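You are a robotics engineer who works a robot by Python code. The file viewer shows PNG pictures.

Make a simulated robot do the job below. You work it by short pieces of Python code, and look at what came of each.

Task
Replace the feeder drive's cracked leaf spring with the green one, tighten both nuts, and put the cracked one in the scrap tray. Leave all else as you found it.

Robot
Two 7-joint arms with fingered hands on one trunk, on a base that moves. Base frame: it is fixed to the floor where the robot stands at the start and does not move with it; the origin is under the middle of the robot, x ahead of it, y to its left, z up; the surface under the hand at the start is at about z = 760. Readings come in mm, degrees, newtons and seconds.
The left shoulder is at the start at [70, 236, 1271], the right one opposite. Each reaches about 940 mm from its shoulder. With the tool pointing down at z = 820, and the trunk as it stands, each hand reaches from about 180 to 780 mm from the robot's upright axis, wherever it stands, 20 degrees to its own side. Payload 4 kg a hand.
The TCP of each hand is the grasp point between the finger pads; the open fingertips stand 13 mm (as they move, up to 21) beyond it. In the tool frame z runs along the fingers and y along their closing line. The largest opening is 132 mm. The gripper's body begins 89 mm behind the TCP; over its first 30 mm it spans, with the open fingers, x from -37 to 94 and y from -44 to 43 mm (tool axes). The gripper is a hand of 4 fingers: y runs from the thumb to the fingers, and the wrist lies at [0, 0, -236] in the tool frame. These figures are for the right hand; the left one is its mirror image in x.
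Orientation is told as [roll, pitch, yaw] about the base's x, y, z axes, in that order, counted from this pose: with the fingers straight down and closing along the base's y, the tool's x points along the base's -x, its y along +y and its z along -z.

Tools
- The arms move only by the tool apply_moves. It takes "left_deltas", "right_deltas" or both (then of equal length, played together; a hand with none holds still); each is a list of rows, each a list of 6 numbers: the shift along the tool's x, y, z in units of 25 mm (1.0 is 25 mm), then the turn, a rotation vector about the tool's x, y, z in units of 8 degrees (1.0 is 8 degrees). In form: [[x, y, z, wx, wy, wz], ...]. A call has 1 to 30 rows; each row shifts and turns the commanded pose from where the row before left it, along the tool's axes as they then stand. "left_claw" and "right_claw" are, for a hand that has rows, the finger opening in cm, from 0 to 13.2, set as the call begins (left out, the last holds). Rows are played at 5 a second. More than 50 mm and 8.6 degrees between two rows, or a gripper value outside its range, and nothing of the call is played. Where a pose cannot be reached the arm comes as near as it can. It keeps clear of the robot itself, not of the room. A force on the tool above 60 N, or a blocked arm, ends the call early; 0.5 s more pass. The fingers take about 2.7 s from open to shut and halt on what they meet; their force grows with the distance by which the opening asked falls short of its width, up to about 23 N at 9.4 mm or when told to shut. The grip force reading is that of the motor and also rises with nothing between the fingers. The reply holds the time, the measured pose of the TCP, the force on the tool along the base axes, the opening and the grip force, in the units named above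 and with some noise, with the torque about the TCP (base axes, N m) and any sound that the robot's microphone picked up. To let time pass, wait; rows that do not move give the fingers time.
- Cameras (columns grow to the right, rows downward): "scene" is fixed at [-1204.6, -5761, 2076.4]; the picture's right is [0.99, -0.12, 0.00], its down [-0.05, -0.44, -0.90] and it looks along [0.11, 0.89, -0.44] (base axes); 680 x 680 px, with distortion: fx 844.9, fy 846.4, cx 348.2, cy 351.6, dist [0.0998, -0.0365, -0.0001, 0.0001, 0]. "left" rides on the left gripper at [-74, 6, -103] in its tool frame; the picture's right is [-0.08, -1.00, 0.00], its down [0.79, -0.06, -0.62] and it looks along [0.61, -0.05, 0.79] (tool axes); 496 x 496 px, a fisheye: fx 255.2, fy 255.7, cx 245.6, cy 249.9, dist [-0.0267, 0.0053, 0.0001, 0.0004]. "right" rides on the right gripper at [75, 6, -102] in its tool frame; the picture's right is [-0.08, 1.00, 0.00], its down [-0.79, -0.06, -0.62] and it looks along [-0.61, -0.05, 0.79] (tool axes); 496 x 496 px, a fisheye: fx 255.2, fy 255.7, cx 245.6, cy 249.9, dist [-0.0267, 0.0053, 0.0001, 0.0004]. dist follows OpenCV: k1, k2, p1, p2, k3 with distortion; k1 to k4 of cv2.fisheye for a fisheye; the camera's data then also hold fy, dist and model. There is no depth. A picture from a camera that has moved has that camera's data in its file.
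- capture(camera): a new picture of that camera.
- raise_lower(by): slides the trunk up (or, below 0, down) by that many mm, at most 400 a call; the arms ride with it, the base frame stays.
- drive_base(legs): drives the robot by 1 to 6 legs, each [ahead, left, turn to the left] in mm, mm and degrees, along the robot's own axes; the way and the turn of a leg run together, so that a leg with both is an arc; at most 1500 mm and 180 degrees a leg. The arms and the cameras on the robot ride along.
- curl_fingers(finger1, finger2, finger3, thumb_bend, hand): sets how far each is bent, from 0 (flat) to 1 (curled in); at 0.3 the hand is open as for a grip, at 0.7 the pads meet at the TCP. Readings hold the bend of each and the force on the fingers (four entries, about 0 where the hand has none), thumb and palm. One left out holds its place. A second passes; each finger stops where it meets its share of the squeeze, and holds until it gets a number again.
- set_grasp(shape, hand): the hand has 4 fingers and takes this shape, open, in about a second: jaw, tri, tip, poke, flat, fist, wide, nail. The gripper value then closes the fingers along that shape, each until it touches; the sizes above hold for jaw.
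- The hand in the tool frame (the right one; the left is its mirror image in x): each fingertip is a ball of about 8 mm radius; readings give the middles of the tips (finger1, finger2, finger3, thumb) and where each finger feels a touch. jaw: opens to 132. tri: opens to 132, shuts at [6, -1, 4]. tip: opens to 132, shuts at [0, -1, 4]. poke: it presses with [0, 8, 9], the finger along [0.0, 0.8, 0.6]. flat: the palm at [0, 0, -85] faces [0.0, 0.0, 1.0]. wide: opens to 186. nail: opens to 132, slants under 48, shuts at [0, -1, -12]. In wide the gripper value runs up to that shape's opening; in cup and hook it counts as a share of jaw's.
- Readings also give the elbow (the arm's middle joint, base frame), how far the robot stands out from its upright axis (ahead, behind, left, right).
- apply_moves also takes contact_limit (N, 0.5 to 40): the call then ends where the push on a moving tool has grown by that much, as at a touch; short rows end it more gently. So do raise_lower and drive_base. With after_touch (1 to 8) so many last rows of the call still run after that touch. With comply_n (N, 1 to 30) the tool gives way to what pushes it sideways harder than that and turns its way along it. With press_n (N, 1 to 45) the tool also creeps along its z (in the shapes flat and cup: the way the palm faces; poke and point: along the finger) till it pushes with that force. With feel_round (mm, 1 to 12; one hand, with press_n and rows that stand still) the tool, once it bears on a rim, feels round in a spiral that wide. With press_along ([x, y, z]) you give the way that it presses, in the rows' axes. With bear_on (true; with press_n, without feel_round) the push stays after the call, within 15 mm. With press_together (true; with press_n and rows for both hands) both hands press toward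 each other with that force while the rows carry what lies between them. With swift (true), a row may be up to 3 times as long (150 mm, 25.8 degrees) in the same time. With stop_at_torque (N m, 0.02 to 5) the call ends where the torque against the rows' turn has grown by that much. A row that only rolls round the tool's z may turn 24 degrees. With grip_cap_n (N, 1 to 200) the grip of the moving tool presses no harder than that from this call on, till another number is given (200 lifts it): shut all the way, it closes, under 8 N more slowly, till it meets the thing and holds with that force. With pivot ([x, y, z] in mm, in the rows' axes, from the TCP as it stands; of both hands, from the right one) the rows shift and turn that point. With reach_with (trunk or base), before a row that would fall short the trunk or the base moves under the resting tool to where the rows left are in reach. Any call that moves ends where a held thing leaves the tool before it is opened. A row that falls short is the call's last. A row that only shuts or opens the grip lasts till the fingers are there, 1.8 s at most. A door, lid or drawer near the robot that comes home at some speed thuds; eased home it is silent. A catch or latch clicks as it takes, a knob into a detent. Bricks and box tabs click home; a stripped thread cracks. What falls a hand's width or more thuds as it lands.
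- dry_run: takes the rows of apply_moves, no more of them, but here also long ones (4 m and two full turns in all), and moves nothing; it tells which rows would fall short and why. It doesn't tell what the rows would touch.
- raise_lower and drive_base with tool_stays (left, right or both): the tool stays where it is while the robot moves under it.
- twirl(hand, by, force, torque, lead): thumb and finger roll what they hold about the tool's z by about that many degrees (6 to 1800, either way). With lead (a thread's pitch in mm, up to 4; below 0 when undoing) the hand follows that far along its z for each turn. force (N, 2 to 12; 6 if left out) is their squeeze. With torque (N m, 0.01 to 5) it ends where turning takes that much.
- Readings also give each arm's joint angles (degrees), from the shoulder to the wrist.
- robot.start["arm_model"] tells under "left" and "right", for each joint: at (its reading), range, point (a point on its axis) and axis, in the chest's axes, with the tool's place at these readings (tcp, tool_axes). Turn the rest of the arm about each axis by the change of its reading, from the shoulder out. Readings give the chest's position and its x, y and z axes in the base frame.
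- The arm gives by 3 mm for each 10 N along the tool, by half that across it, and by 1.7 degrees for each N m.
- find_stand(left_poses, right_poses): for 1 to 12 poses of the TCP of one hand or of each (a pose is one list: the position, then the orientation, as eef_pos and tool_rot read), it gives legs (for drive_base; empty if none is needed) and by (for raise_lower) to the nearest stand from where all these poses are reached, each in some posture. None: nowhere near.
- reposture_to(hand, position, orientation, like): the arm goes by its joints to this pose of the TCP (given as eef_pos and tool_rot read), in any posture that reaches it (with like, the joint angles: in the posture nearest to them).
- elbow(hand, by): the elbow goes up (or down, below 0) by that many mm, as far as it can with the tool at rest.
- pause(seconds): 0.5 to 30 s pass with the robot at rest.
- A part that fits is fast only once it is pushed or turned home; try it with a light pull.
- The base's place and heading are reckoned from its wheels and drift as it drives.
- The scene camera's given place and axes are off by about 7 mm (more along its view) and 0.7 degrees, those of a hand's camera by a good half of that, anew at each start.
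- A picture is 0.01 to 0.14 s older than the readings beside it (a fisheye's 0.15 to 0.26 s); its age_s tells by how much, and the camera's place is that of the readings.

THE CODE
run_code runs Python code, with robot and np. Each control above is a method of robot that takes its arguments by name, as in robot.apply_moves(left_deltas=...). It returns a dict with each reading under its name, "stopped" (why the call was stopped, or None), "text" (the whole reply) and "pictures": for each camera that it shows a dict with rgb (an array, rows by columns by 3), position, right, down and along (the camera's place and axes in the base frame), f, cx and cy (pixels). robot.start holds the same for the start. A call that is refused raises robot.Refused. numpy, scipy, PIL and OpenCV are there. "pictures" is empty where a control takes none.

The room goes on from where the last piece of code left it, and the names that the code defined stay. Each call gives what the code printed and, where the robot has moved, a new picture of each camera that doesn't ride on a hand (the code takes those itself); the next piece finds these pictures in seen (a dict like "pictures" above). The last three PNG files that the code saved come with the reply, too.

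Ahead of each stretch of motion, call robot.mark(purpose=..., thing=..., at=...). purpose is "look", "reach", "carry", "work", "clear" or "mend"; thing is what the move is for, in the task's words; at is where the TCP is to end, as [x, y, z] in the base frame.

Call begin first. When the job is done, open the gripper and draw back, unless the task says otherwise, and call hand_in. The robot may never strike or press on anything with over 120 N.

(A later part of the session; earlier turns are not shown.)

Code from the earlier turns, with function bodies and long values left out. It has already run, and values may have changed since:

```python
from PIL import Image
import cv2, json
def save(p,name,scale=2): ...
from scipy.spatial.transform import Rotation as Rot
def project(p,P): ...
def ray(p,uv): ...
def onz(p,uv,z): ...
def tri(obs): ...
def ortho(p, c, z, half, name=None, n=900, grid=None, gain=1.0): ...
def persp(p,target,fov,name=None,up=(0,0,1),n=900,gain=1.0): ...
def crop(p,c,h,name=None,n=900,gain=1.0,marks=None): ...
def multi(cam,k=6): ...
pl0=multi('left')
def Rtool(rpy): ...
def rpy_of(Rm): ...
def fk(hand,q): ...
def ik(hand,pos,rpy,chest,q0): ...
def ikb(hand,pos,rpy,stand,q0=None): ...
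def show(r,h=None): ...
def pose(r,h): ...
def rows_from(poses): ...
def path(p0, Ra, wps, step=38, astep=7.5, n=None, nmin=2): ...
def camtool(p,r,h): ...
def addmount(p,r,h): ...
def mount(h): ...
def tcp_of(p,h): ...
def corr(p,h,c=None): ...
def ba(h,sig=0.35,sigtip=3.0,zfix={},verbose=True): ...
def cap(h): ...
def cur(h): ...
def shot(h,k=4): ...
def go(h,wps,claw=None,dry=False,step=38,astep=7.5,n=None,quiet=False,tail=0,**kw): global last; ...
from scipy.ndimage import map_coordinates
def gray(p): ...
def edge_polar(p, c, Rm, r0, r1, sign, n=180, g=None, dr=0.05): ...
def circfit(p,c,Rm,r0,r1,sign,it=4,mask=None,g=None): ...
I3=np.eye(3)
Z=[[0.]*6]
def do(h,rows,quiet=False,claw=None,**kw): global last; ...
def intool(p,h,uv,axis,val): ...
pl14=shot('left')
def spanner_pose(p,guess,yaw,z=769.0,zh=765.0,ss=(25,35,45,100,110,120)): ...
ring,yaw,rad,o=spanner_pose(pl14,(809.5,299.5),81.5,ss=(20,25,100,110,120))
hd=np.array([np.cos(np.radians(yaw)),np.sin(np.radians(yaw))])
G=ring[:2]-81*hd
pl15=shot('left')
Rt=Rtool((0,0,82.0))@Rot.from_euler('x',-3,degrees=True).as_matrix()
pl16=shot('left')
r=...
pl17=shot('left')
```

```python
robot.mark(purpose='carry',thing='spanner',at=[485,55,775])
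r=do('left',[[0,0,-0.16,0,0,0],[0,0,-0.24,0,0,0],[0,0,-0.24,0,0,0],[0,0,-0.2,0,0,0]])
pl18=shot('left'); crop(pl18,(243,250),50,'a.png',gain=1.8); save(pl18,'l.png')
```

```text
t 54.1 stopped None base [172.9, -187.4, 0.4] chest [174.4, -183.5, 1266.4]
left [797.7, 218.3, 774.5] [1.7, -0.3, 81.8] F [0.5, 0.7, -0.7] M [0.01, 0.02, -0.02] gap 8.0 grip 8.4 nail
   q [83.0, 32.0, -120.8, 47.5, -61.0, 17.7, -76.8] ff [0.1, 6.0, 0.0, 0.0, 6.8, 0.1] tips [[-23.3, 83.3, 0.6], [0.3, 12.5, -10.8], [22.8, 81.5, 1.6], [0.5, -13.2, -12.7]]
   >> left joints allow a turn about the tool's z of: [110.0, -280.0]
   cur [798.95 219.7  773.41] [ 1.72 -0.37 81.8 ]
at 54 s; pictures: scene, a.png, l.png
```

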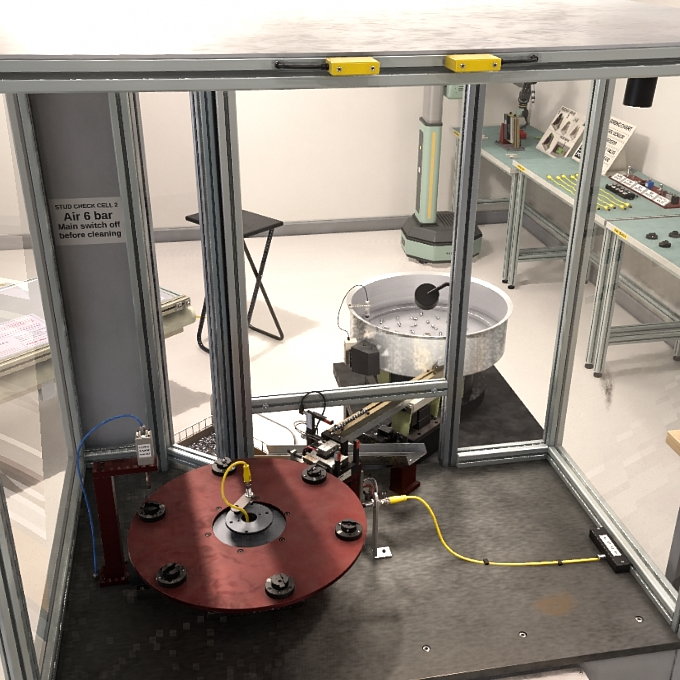

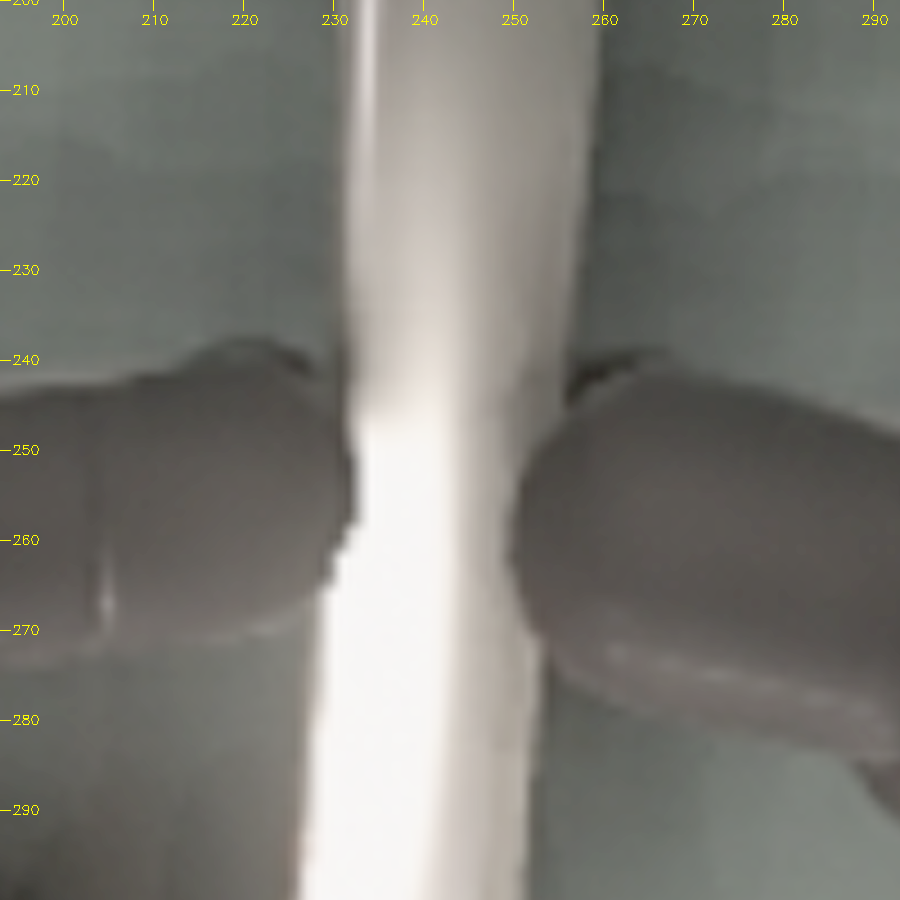

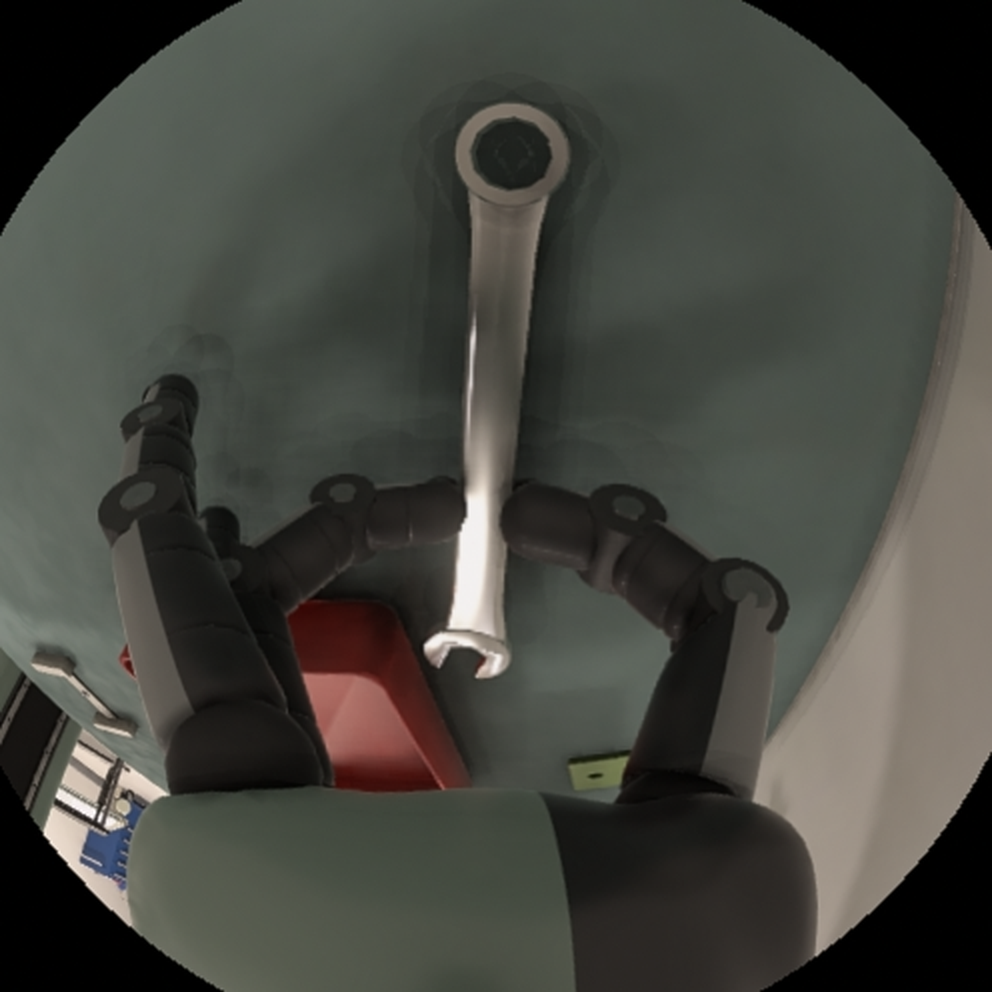

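```python
def Rtilt(yaw,ax=0,ay=0): return Rtool((0,0,yaw))@Rot.from_euler('xy',[ax,ay],degrees=True).as_matrix()
r=go('left',[((778,270,775),Rtilt(80,-1.7)),((640,274,775),Rtilt(80,-1.7)),((530,200,783),Rtilt(86,-1.7)),((486,58,784),Rtilt(93.6,-1.7))],step=30)
pl19=shot('left'); crop(pl19,(243,250),50,'a.png',gain=1.8); save(pl19,'l.png'); ortho(pl19,(486,60),776.5,90,'b.png',grid=10,gain=1.2)
```

```text
t 58.3 stopped None base [172.8, -187.3, 0.4] chest [174.3, -183.6, 1264.8]
left [485.8, 57.3, 785.0] [1.6, 0.2, 93.7] F [0.1, 0.1, 0.1] M [0.0, 0.02, 0.02] gap 7.7 grip 8.3 nail
   q [82.3, 53.3, -119.5, 129.4, -64.0, -24.0, -15.2] ff [0.0, 5.8, 0.0, 0.1, 8.5, 0.1] tips [[-22.7, 78.8, 2.7], [0.3, 12.5, -10.8], [23.4, 79.7, 3.2], [0.9, -11.2, -12.6]]
   >> left joints allow a turn about the tool's z of: [160.0, -190.0]
   cur [485.51  57.49 785.03] [ 1.55  0.22 93.63]
at 58 s; pictures: scene, a.png, l.png, b.png
```

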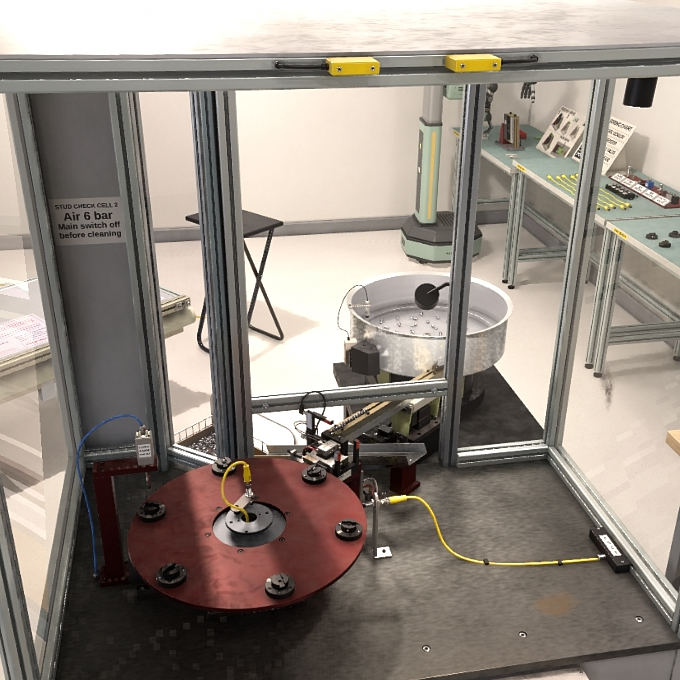

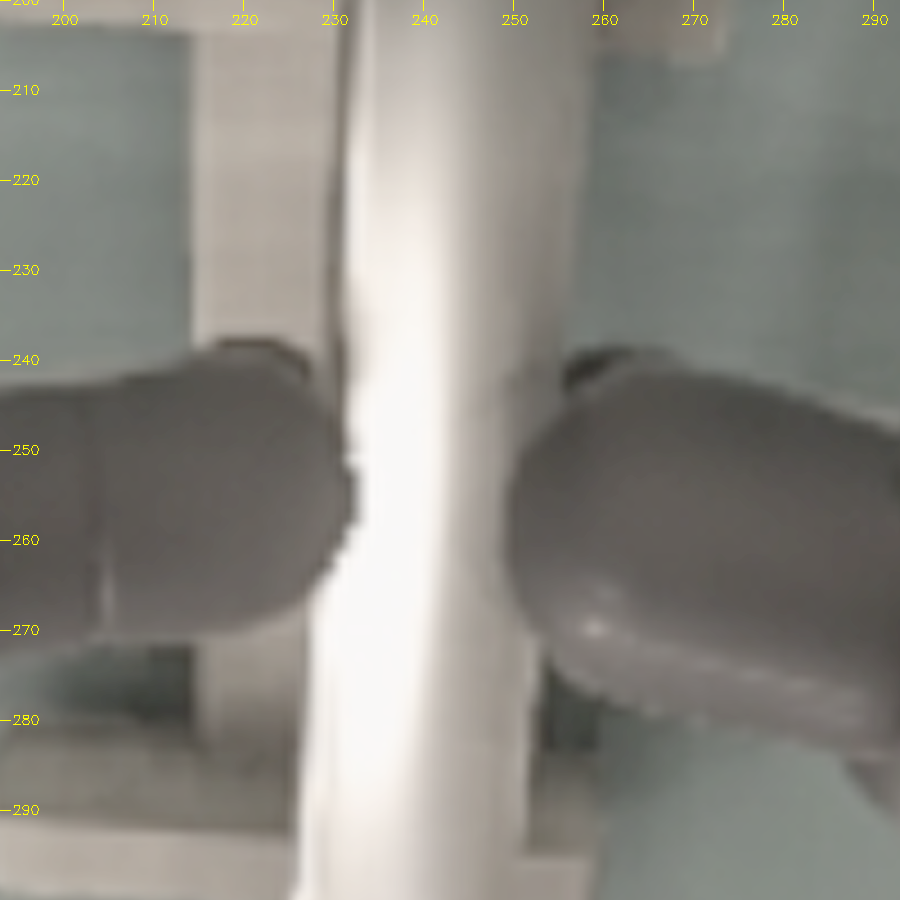

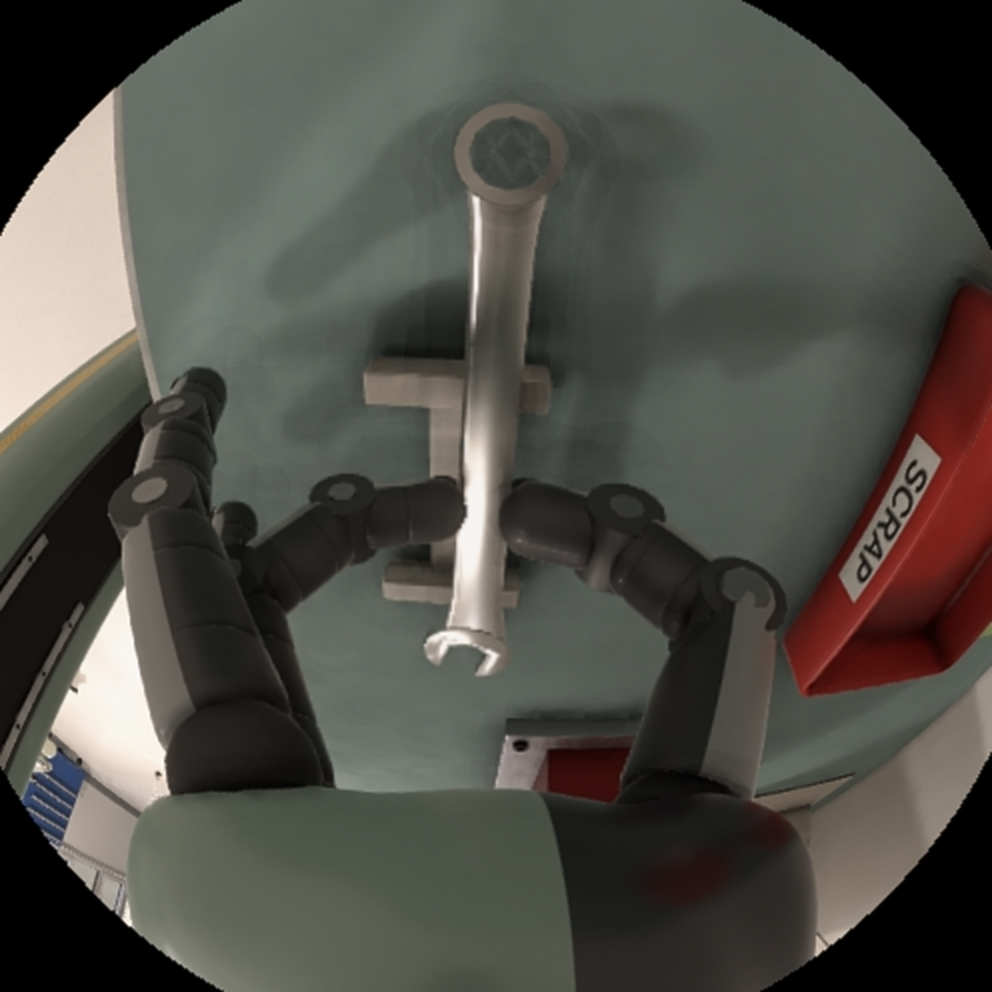

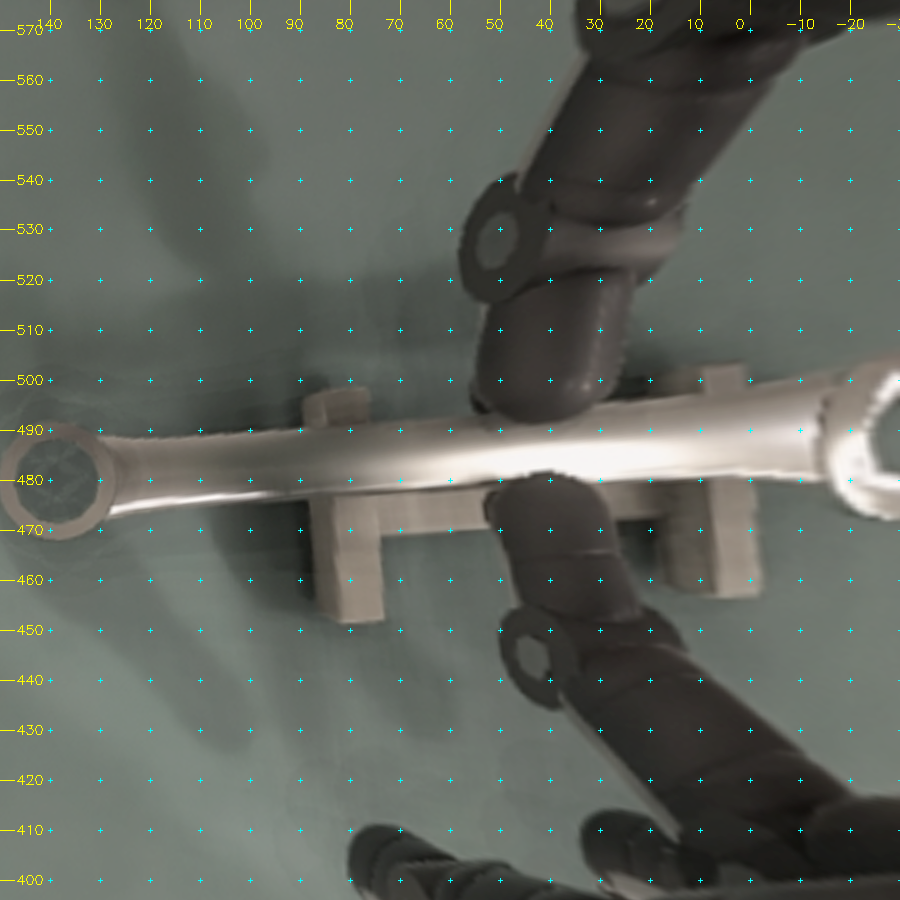

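```python
r=go('left',[((478,47,778),Rtilt(93.6,-2.8)),((477.2,45.5,767.8),Rtilt(93.6,-3.2))],step=6,contact_limit=3)
pl20=shot('left'); save(pl20,'l.png'); ortho(pl20,(480,55),771,90,'b.png',grid=10,gain=1.2)
```

```text
t 60.3 stopped stopped in row 7 (left hand): the force on the tool changed by as much as was asked; the commanded pose now lies on the row's line, as far along as the tool got base [172.9, -187.3, 0.4] chest [174.5, -183.7, 1264.7]
left [477.7, 44.7, 771.1] [3.2, -0.1, 93.8] F [-0.2, 0.2, 0.1] M [-0.05, 0.01, 0.01] gap 7.8 grip 8.2 nail
   q [79.7, 49.9, -119.4, 127.5, -63.6, -24.3, -13.5] ff [0.0, 6.2, 0.0, 0.0, 9.6, 0.1] tips [[-22.7, 78.8, 2.7], [0.3, 12.5, -10.8], [23.4, 79.7, 3.2], [0.0, -12.2, -11.9]]
   >> left joints allow a turn about the tool's z of: [160.0, -190.0] | stopped in row 7 (left hand): the force on the tool changed by as much as was asked; the commanded pose now lies on the row's line, as far along as the tool got
   cur [476.72  45.1  770.12] [ 3.2  -0.06 93.7 ]
at 60 s; pictures: scene, l.png, b.png
```

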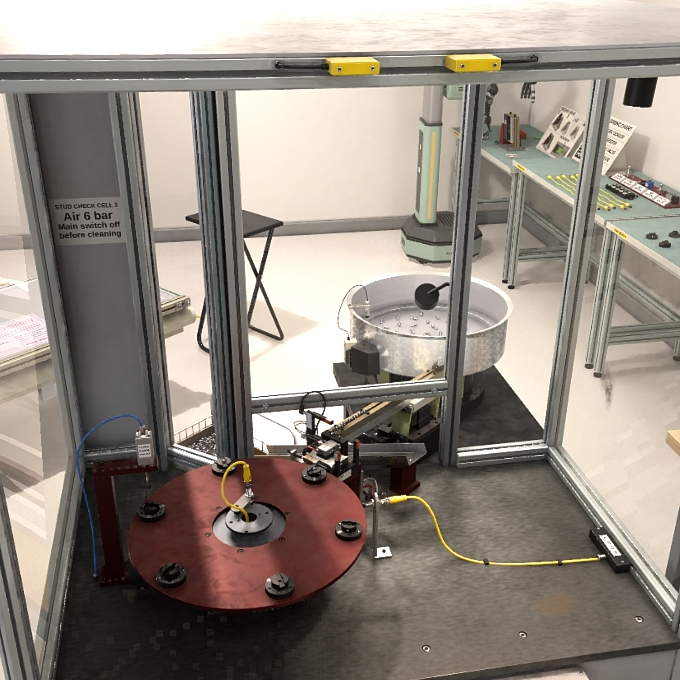

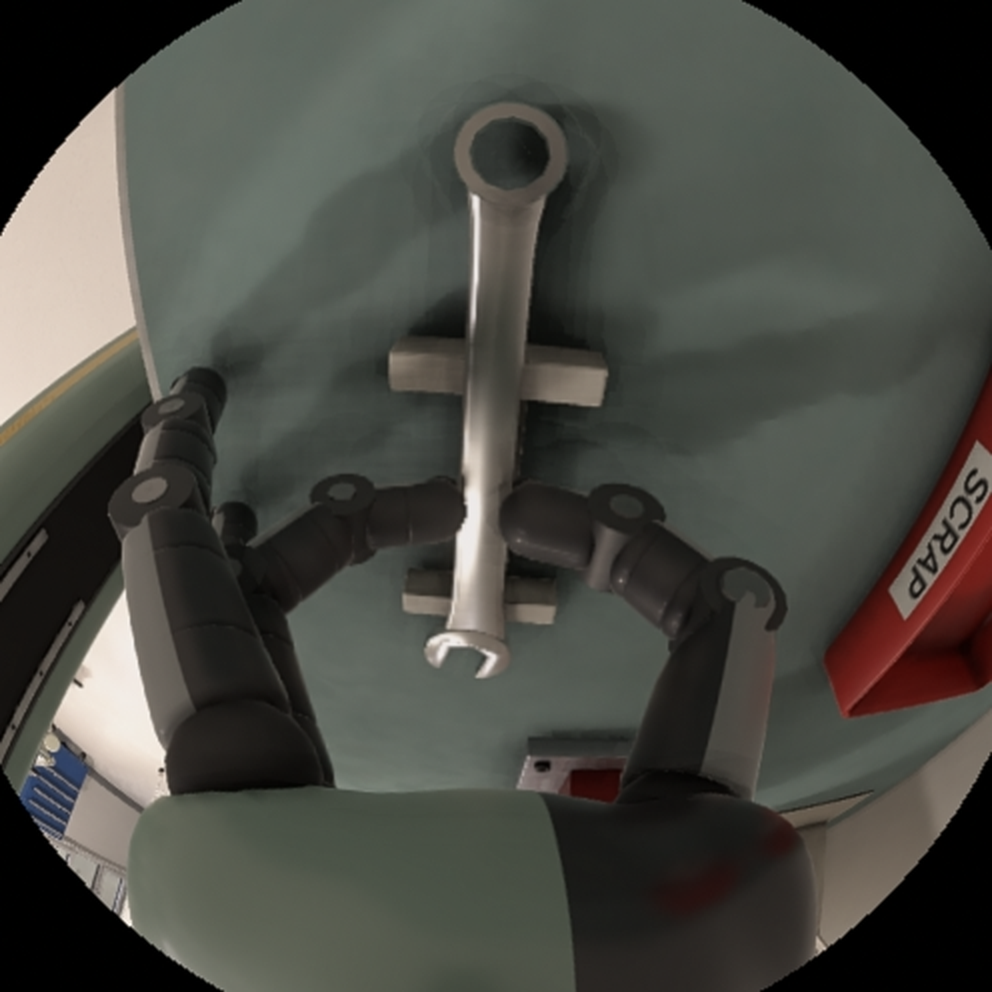

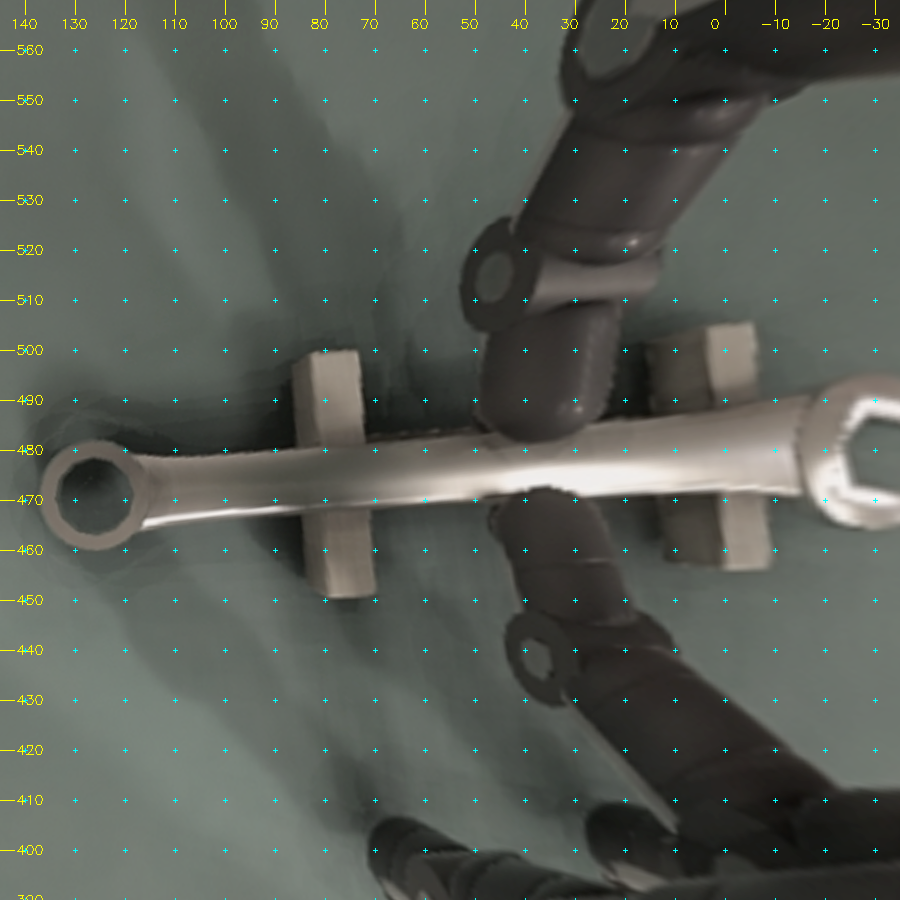

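```python
robot.mark(purpose='reach',thing='spanner',at=[478,36.6,778])
r=do('left',Z*3,claw=3.0,quiet=True,grip_cap_n=200); print(r['stopped'],r['left_finger_gap'])
r=go('left',[((478,38,783),Rtilt(93.6)),],step=8,quiet=True); print(r['stopped'])
r=robot.set_grasp(shape='jaw',hand='left'); last=r
r=go('left',[((478,36.6,786),Rtilt(93.6)),],claw=2.6,n=10)
pl21=shot('left'); save(pl21,'l.png'); ortho(pl21,(480,55),771.5,90,'b.png',grid=10,gain=1.2)
print(spanner_pose(pl21,(471,126),93.6,z=778,zh=775,ss=(20,30,60,70,80,100)))
```

```text
None 29.2
None
t 69.4 stopped None base [172.9, -187.4, 0.4] chest [174.4, -183.8, 1264.8]
left [476.1, 39.2, 785.8] [0.0, -0.1, 93.6] F [0.4, -0.5, 0.6] M [0.01, -0.01, 0.02] gap 27.2 grip 0.0 jaw
   q [80.9, 49.7, -118.9, 131.6, -65.6, -27.7, -9.2] ff [0.0, 0.0, 0.0, 0.0, 0.0, 0.1] tips [[-23.6, 20.9, 4.8], [-0.7, 21.4, 4.9], [23.2, 20.0, 4.5], [-0.1, -22.8, 3.0]]
   >> left joints allow a turn about the tool's z of: [160.0, -180.0]
   cur [477.28  39.1  786.02] [-0.04 -0.08 93.69]
(array([470.79, 125.95, 778.  ]), np.float64(94.31838410572688), np.float64(7.201355326410908), array([[ 20.  ,  -6.35,   5.7 ,  -0.32],
       [ 30.  ,  -6.55,   5.35,  -0.6 ],
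       [ 60.  ,  -6.8 ,   5.  ,  -0.9 ],
       [ 70.  ,  -7.15,   5.05,  -1.05],
       [ 80.  ,  -7.5 ,   5.4 ,  -1.05],
       [100.  ,  -7.9 ,   6.05,  -0.92]]))
at 69 s; pictures: scene, l.png, b.png
```

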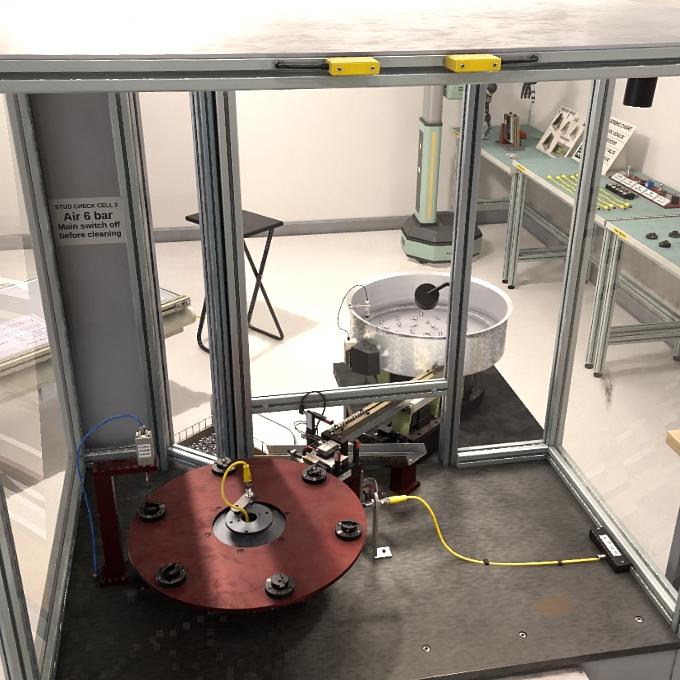

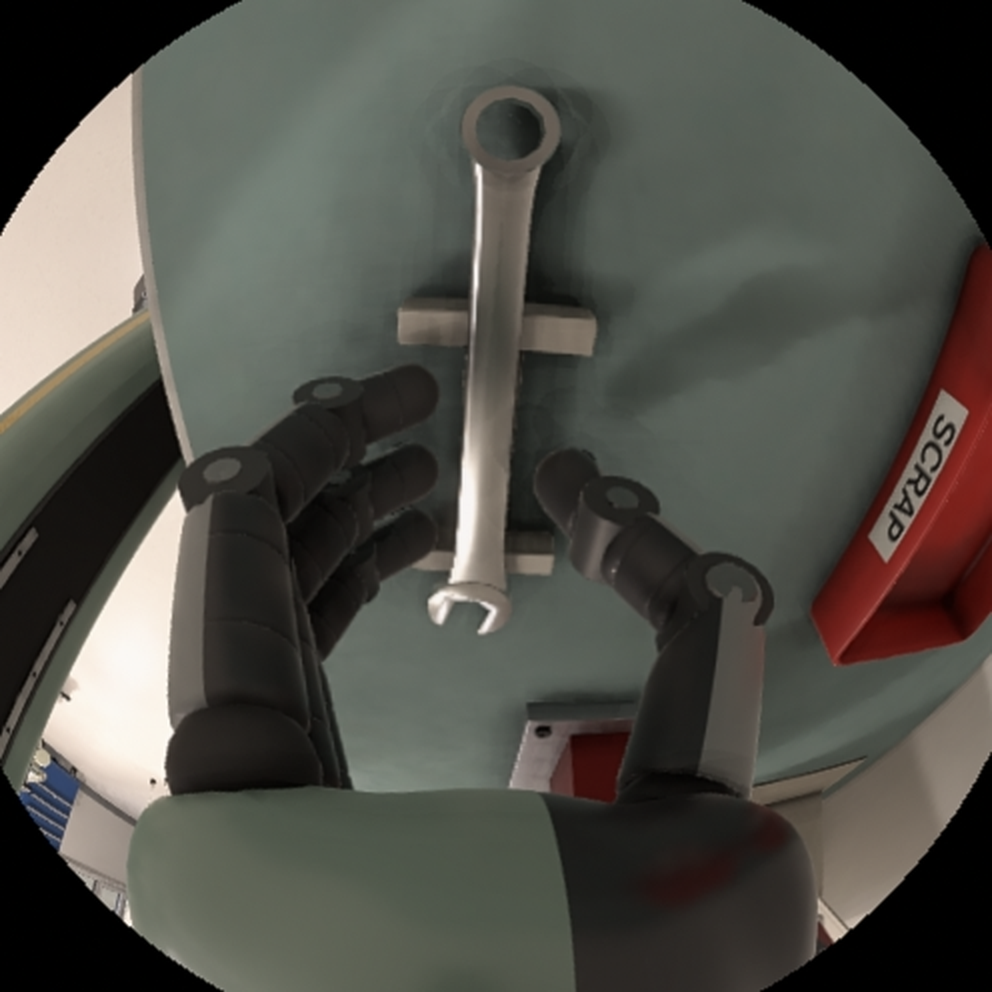

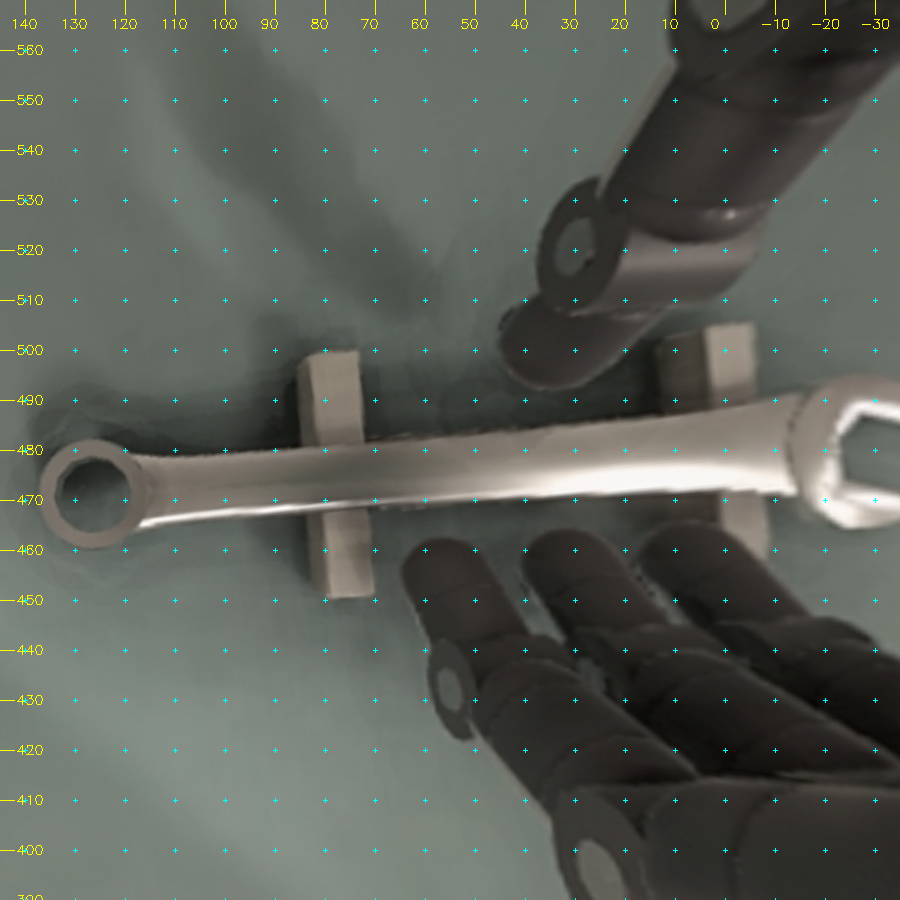

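```python
r=go('left',[((477.5,36.6,777.6),Rtilt(94.1)),],step=4,contact_limit=3)
if not r['stopped']:
    r=do('left',Z*6,claw=0,grip_cap_n=200)
pl22=shot('left'); save(pl22,'l.png'); crop(pl22,(245,220),60,'a.png',gain=1.8)
```

```text
t 70.8 stopped None base [172.9, -187.4, 0.4] chest [174.3, -183.8, 1264.8]
left [480.4, 35.1, 778.1] [-0.4, 0.3, 93.6] F [0.2, 0.1, 0.2] M [0.0, 0.03, 0.0] gap 27.2 grip 0.0 jaw
   q [79.6, 49.6, -118.9, 130.4, -63.9, -28.7, -10.9] ff [0.0, 0.1, 0.0, 0.0, 0.1, 0.0] tips [[-23.6, 20.9, 4.8], [-0.7, 21.4, 4.9], [23.2, 20.0, 4.5], [-0.1, -22.8, 3.0]]
   >> left joints allow a turn about the tool's z of: [160.0, -180.0]
   cur [478.61  36.48 777.16] [-0.39  0.38 93.6 ]
t 73.2 stopped None base [172.9, -187.3, 0.4] chest [174.4, -183.8, 1264.8]
left [480.3, 35.1, 778.0] [-0.4, 0.3, 93.6] F [0.4, 0.0, -0.2] M [0.0, -0.02, -0.04] gap 11.2 grip 22.5 jaw
   q [79.6, 49.6, -118.9, 130.4, -63.9, -28.7, -10.9] ff [7.2, 6.4, 7.1, 0.0, 20.7, 0.0] tips [[-21.7, 12.1, 4.7], [-0.3, 11.3, 4.4], [23.0, 13.4, 5.3], [0.7, -13.0, 2.3]]
   >> left joints allow a turn about the tool's z of: [160.0, -180.0]
   cur [478.58  36.48 777.15] [-0.39  0.38 93.58]
at 73 s; pictures: scene, l.png, a.png
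```

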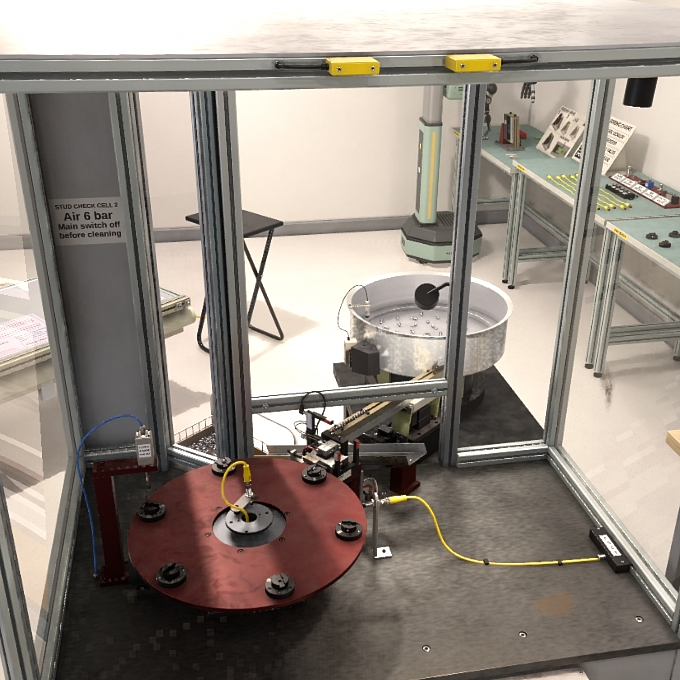

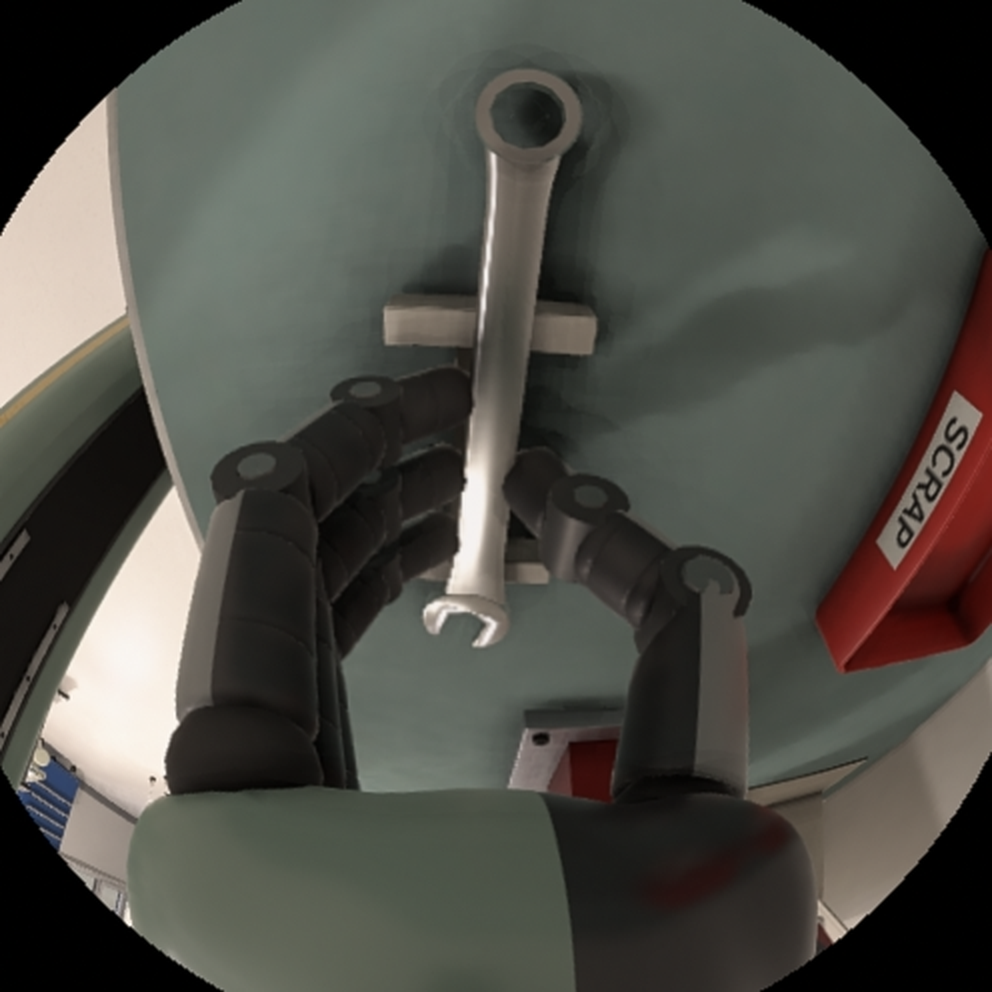

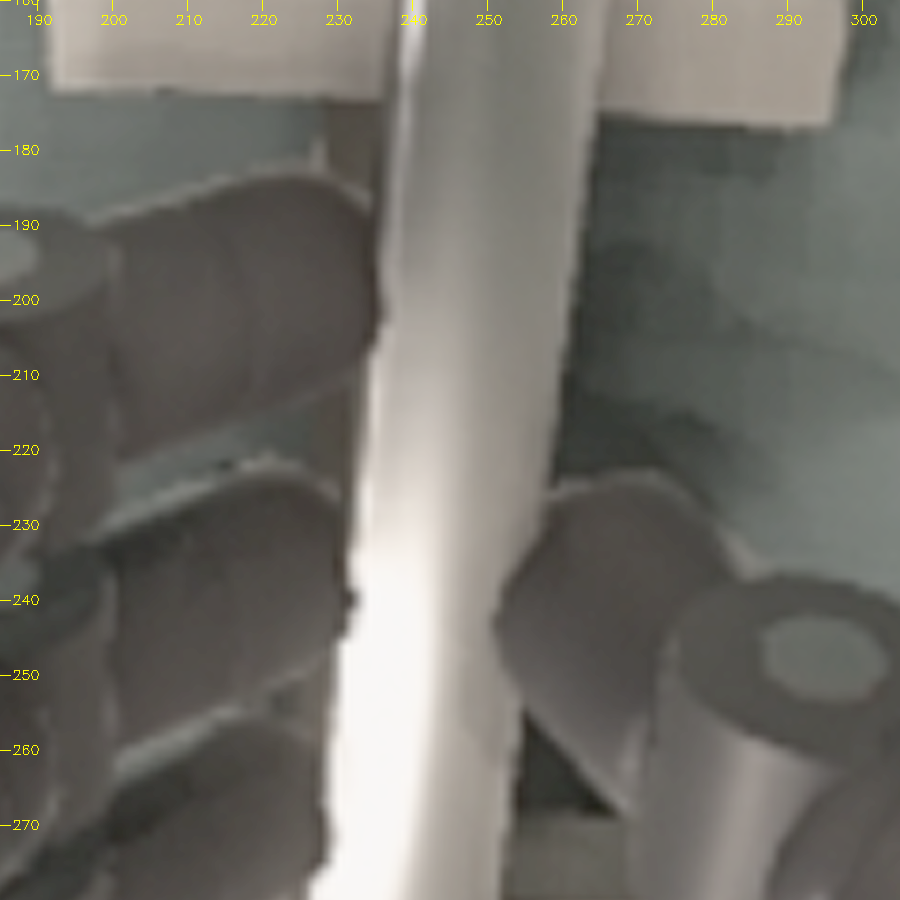

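```python
def ring_in_tool(p,guess,zt):
    t,Rm=tcp_of(p,'left')
    c,rad,(a,r_,w)=circfit(p,t+Rm@np.array([guess[0],guess[1],zt]),Rm,5.8,8.4,1)
    return Rm.T@(c-t),rad
RT,rad=ring_in_tool(pl22,(-89,-1),-3.0); print(RT,rad)
a0=corr(pl0,'left'); print(onz(a0,(444,110.5),968),onz(a0,(486,129),968))
robot.mark(purpose='carry',thing='spanner',at=[497,-167,995])
r=robot.raise_lower(by=105); last=r; show(r,'left')
if not r['stopped']:
    yaw=-20; N1=np.array([584,-197.]); tp=N1-(Rtool((0,0,yaw))@RT)[:2]
    wps=[((478,-30,975),(0,0,55)),((tp[0],tp[1],1003),(0,0,yaw))]
    d=go('left',wps,dry=True)
    if 'every row is in reach' in d['text']:
        r=go('left',wps)
        pl23=shot('left'); save(pl23,'l.png'); pr23=shot('right'); save(pr23,'r.png')
        ortho(pl23,(570,-220),958,80,'a.png',grid=10,gain=1.6)
```

```text
[-89.62  -1.84  -3.  ] 7.0329055297889695
[ 585.25 -202.21  968.  ] [ 591.41 -284.19  968.  ]
t 75.1 stopped None base [172.9, -187.4, 0.4] chest [173.2, -183.2, 1367.7]
left [478.9, 35.3, 880.9] [-0.4, 0.4, 93.6] F [0.1, 0.5, 0.1] M [-0.03, -0.01, -0.02] gap 11.1 grip 22.9 jaw
   q [80.2, 49.4, -119.5, 130.6, -63.7, -28.6, -10.5] ff [7.2, 6.5, 7.0, 0.0, 20.6, 0.0] tips [[-21.7, 12.1, 4.7], [-0.3, 11.3, 4.4], [23.0, 13.4, 5.3], [0.7, -13.0, 2.3]]
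18 rows every row is in reach
left fingertips at the last pose, as now bent (base frame): [[526.0, -160.0, 999.0], [505.0, -153.0, 999.0], [483.0, -144.0, 999.0], [496.0, -176.0, 1001.0]]
t 79.8 stopped None base [172.9, -187.3, 0.4] chest [173.7, -184.0, 1369.6]
left [499.8, -164.2, 1003.4] [-0.2, 0.2, -19.7] F [-0.2, 0.8, -0.7] M [0.02, -0.02, 0.01] gap 11.2 grip 23.2 jaw
   q [101.2, 9.8, -111.3, 126.8, -67.8, -2.3, -85.5] ff [7.0, 7.0, 6.9, 0.0, 20.9, 0.0] tips [[-21.7, 12.1, 4.7], [-0.3, 11.3, 4.4], [23.0, 13.4, 5.3], [0.7, -13.0, 2.3]]
   >> left joints allow a turn about the tool's z of: [90.0, -260.0]
   cur [ 500.29 -164.75 1003.87] [ -0.25   0.22 -19.67]
at 80 s; pictures: scene, l.png, r.png, a.png
```

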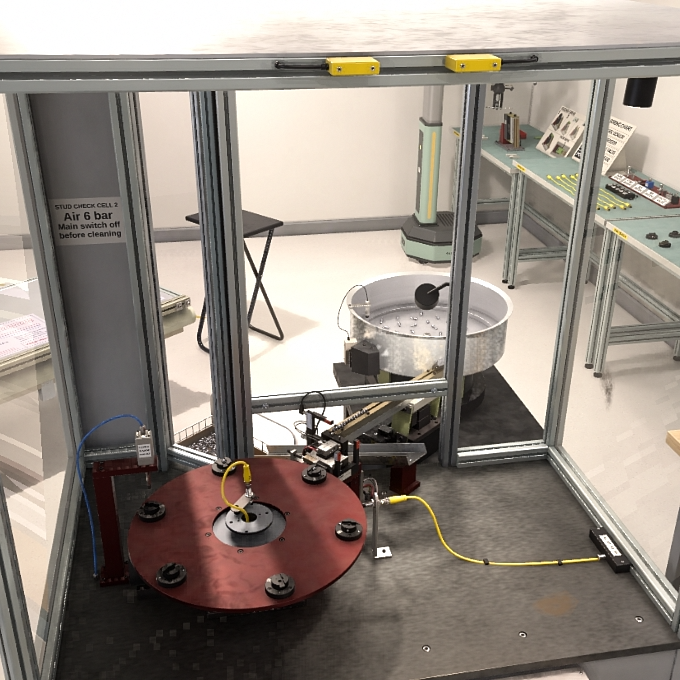

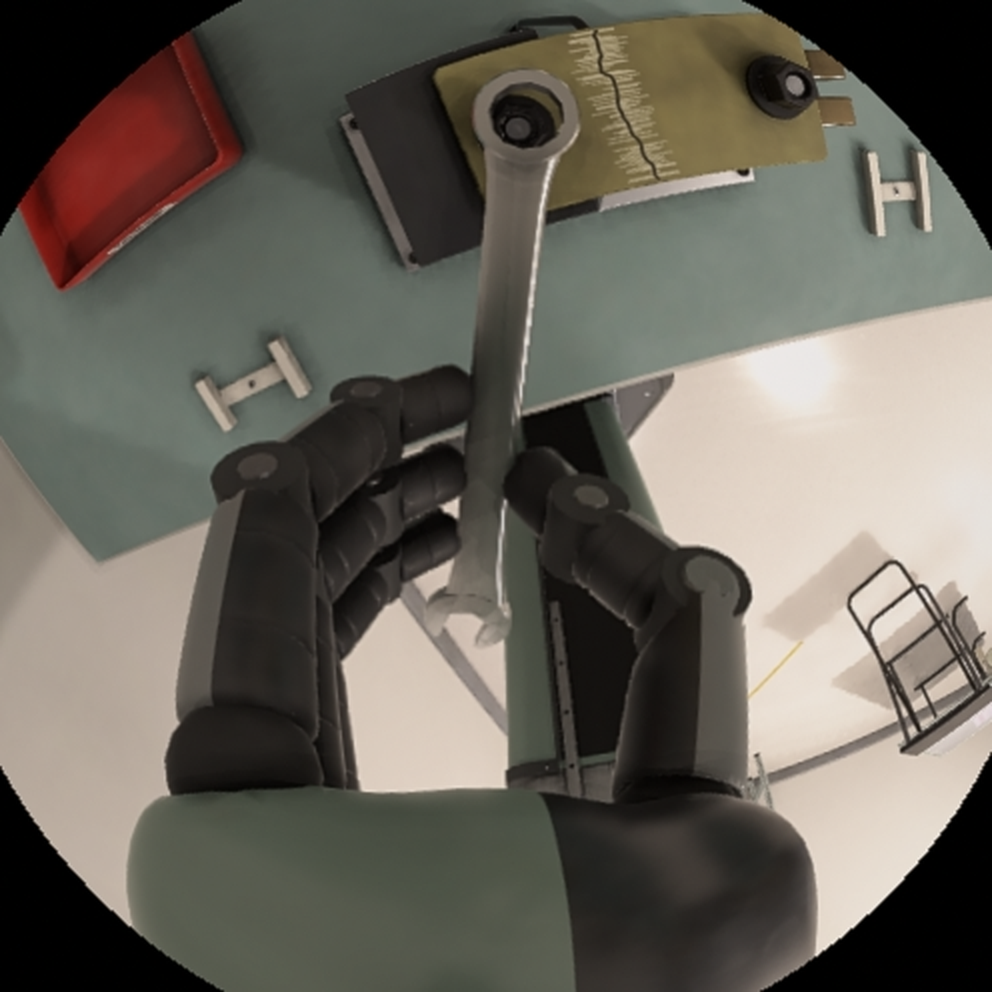

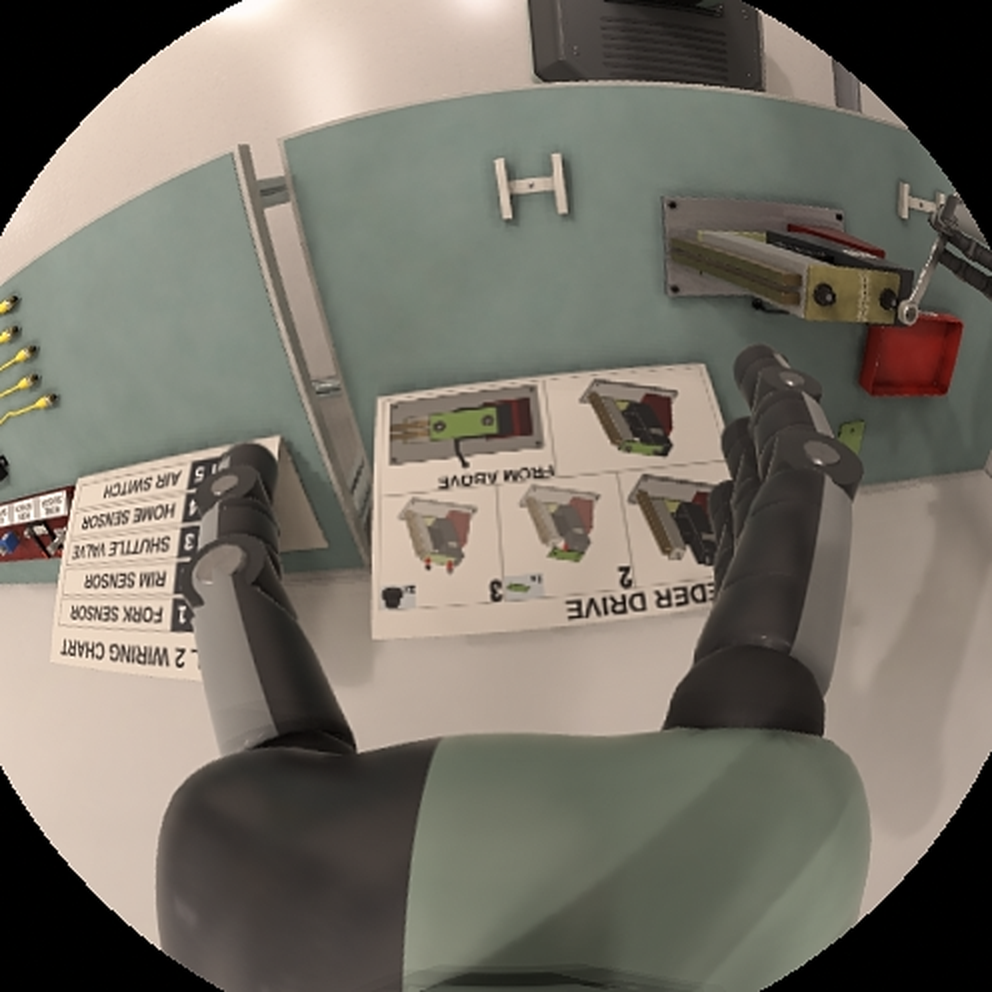

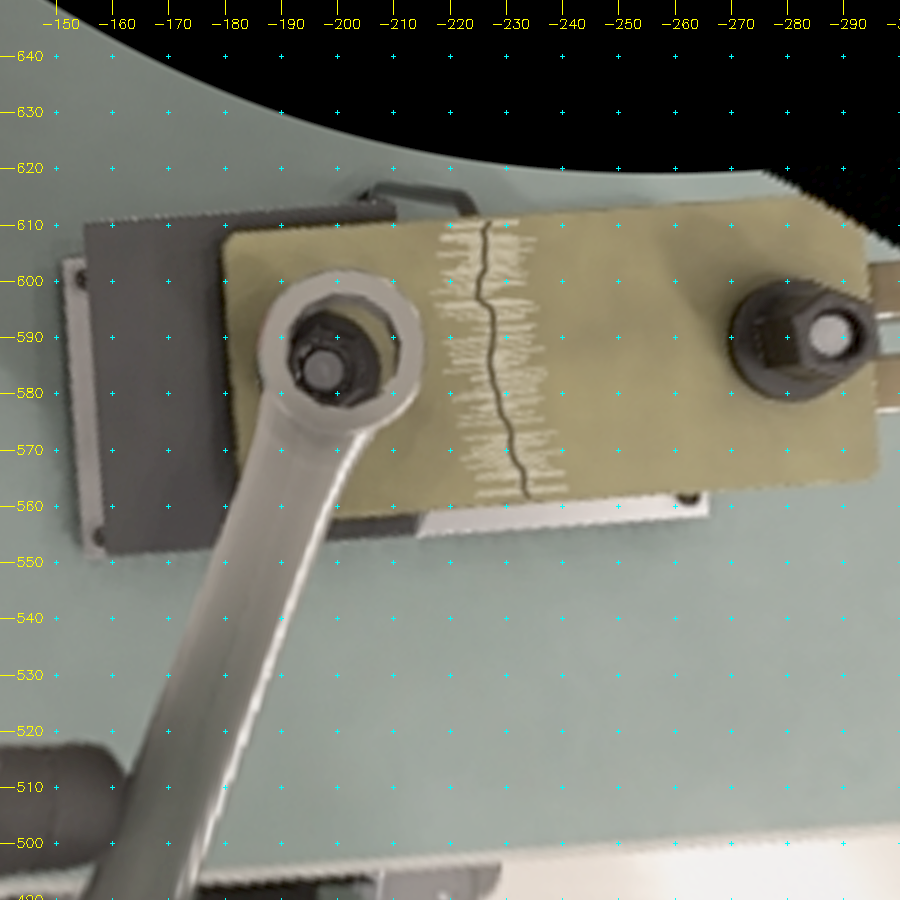

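```python
pl23=shot('left',12)
print(pl23['position'])
def zoom(p,c,z,half,name,lo=None,hi=None,n=900,pts=None,polys=None):
    im=ortho(p,c,z,half,None,n=n).astype(float)
    lo=np.percentile(im,1) if lo is None else lo; hi=np.percentile(im,60) if hi is None else hi
    im=(np.clip((im-lo)/(hi-lo),0,1)**0.8*255).astype(np.uint8).copy()
    def px(q): return (int((c[1]-q[1]+half)/(2*half)*n),int((c[0]-q[0]+half)/(2*half)*n))
    for gx in np.arange(np.ceil((c[0]-half)/2)*2,c[0]+half,2):
        rr=px((gx,0))[1]; cv2.line(im,(0,rr),(10,rr),(255,255,0),1); cv2.putText(im,f'{gx:.0f}',(12,rr+4),0,.45,(255,255,0),1)
    for gy in np.arange(np.ceil((c[1]-half)/2)*2,c[1]+half,2):
        q=px((0,gy))[0]; cv2.line(im,(q,0),(q,10),(255,255,0),1); cv2.putText(im,f'{gy:.0f}',(q-18,24),0,.42,(255,255,0),1)
    if pts is not None:
        for q in pts: cv2.drawMarker(im,px(q),(0,255,255),cv2.MARKER_CROSS,13,1)
    if polys is not None:
        for P in polys: cv2.polylines(im,[np.array([px(q) for q in P])],True,(255,0,0),1)
    Image.fromarray(im).save(name)
zoom(pl23,(584,-198),972,14,'a.png',lo=10,hi=110); zoom(pl23,(589,-276),972,16,'b.png',lo=10,hi=110)
```

```text
[ 576.48 -186.66 1109.35]
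at 80 s; pictures: a.png, b.png
```

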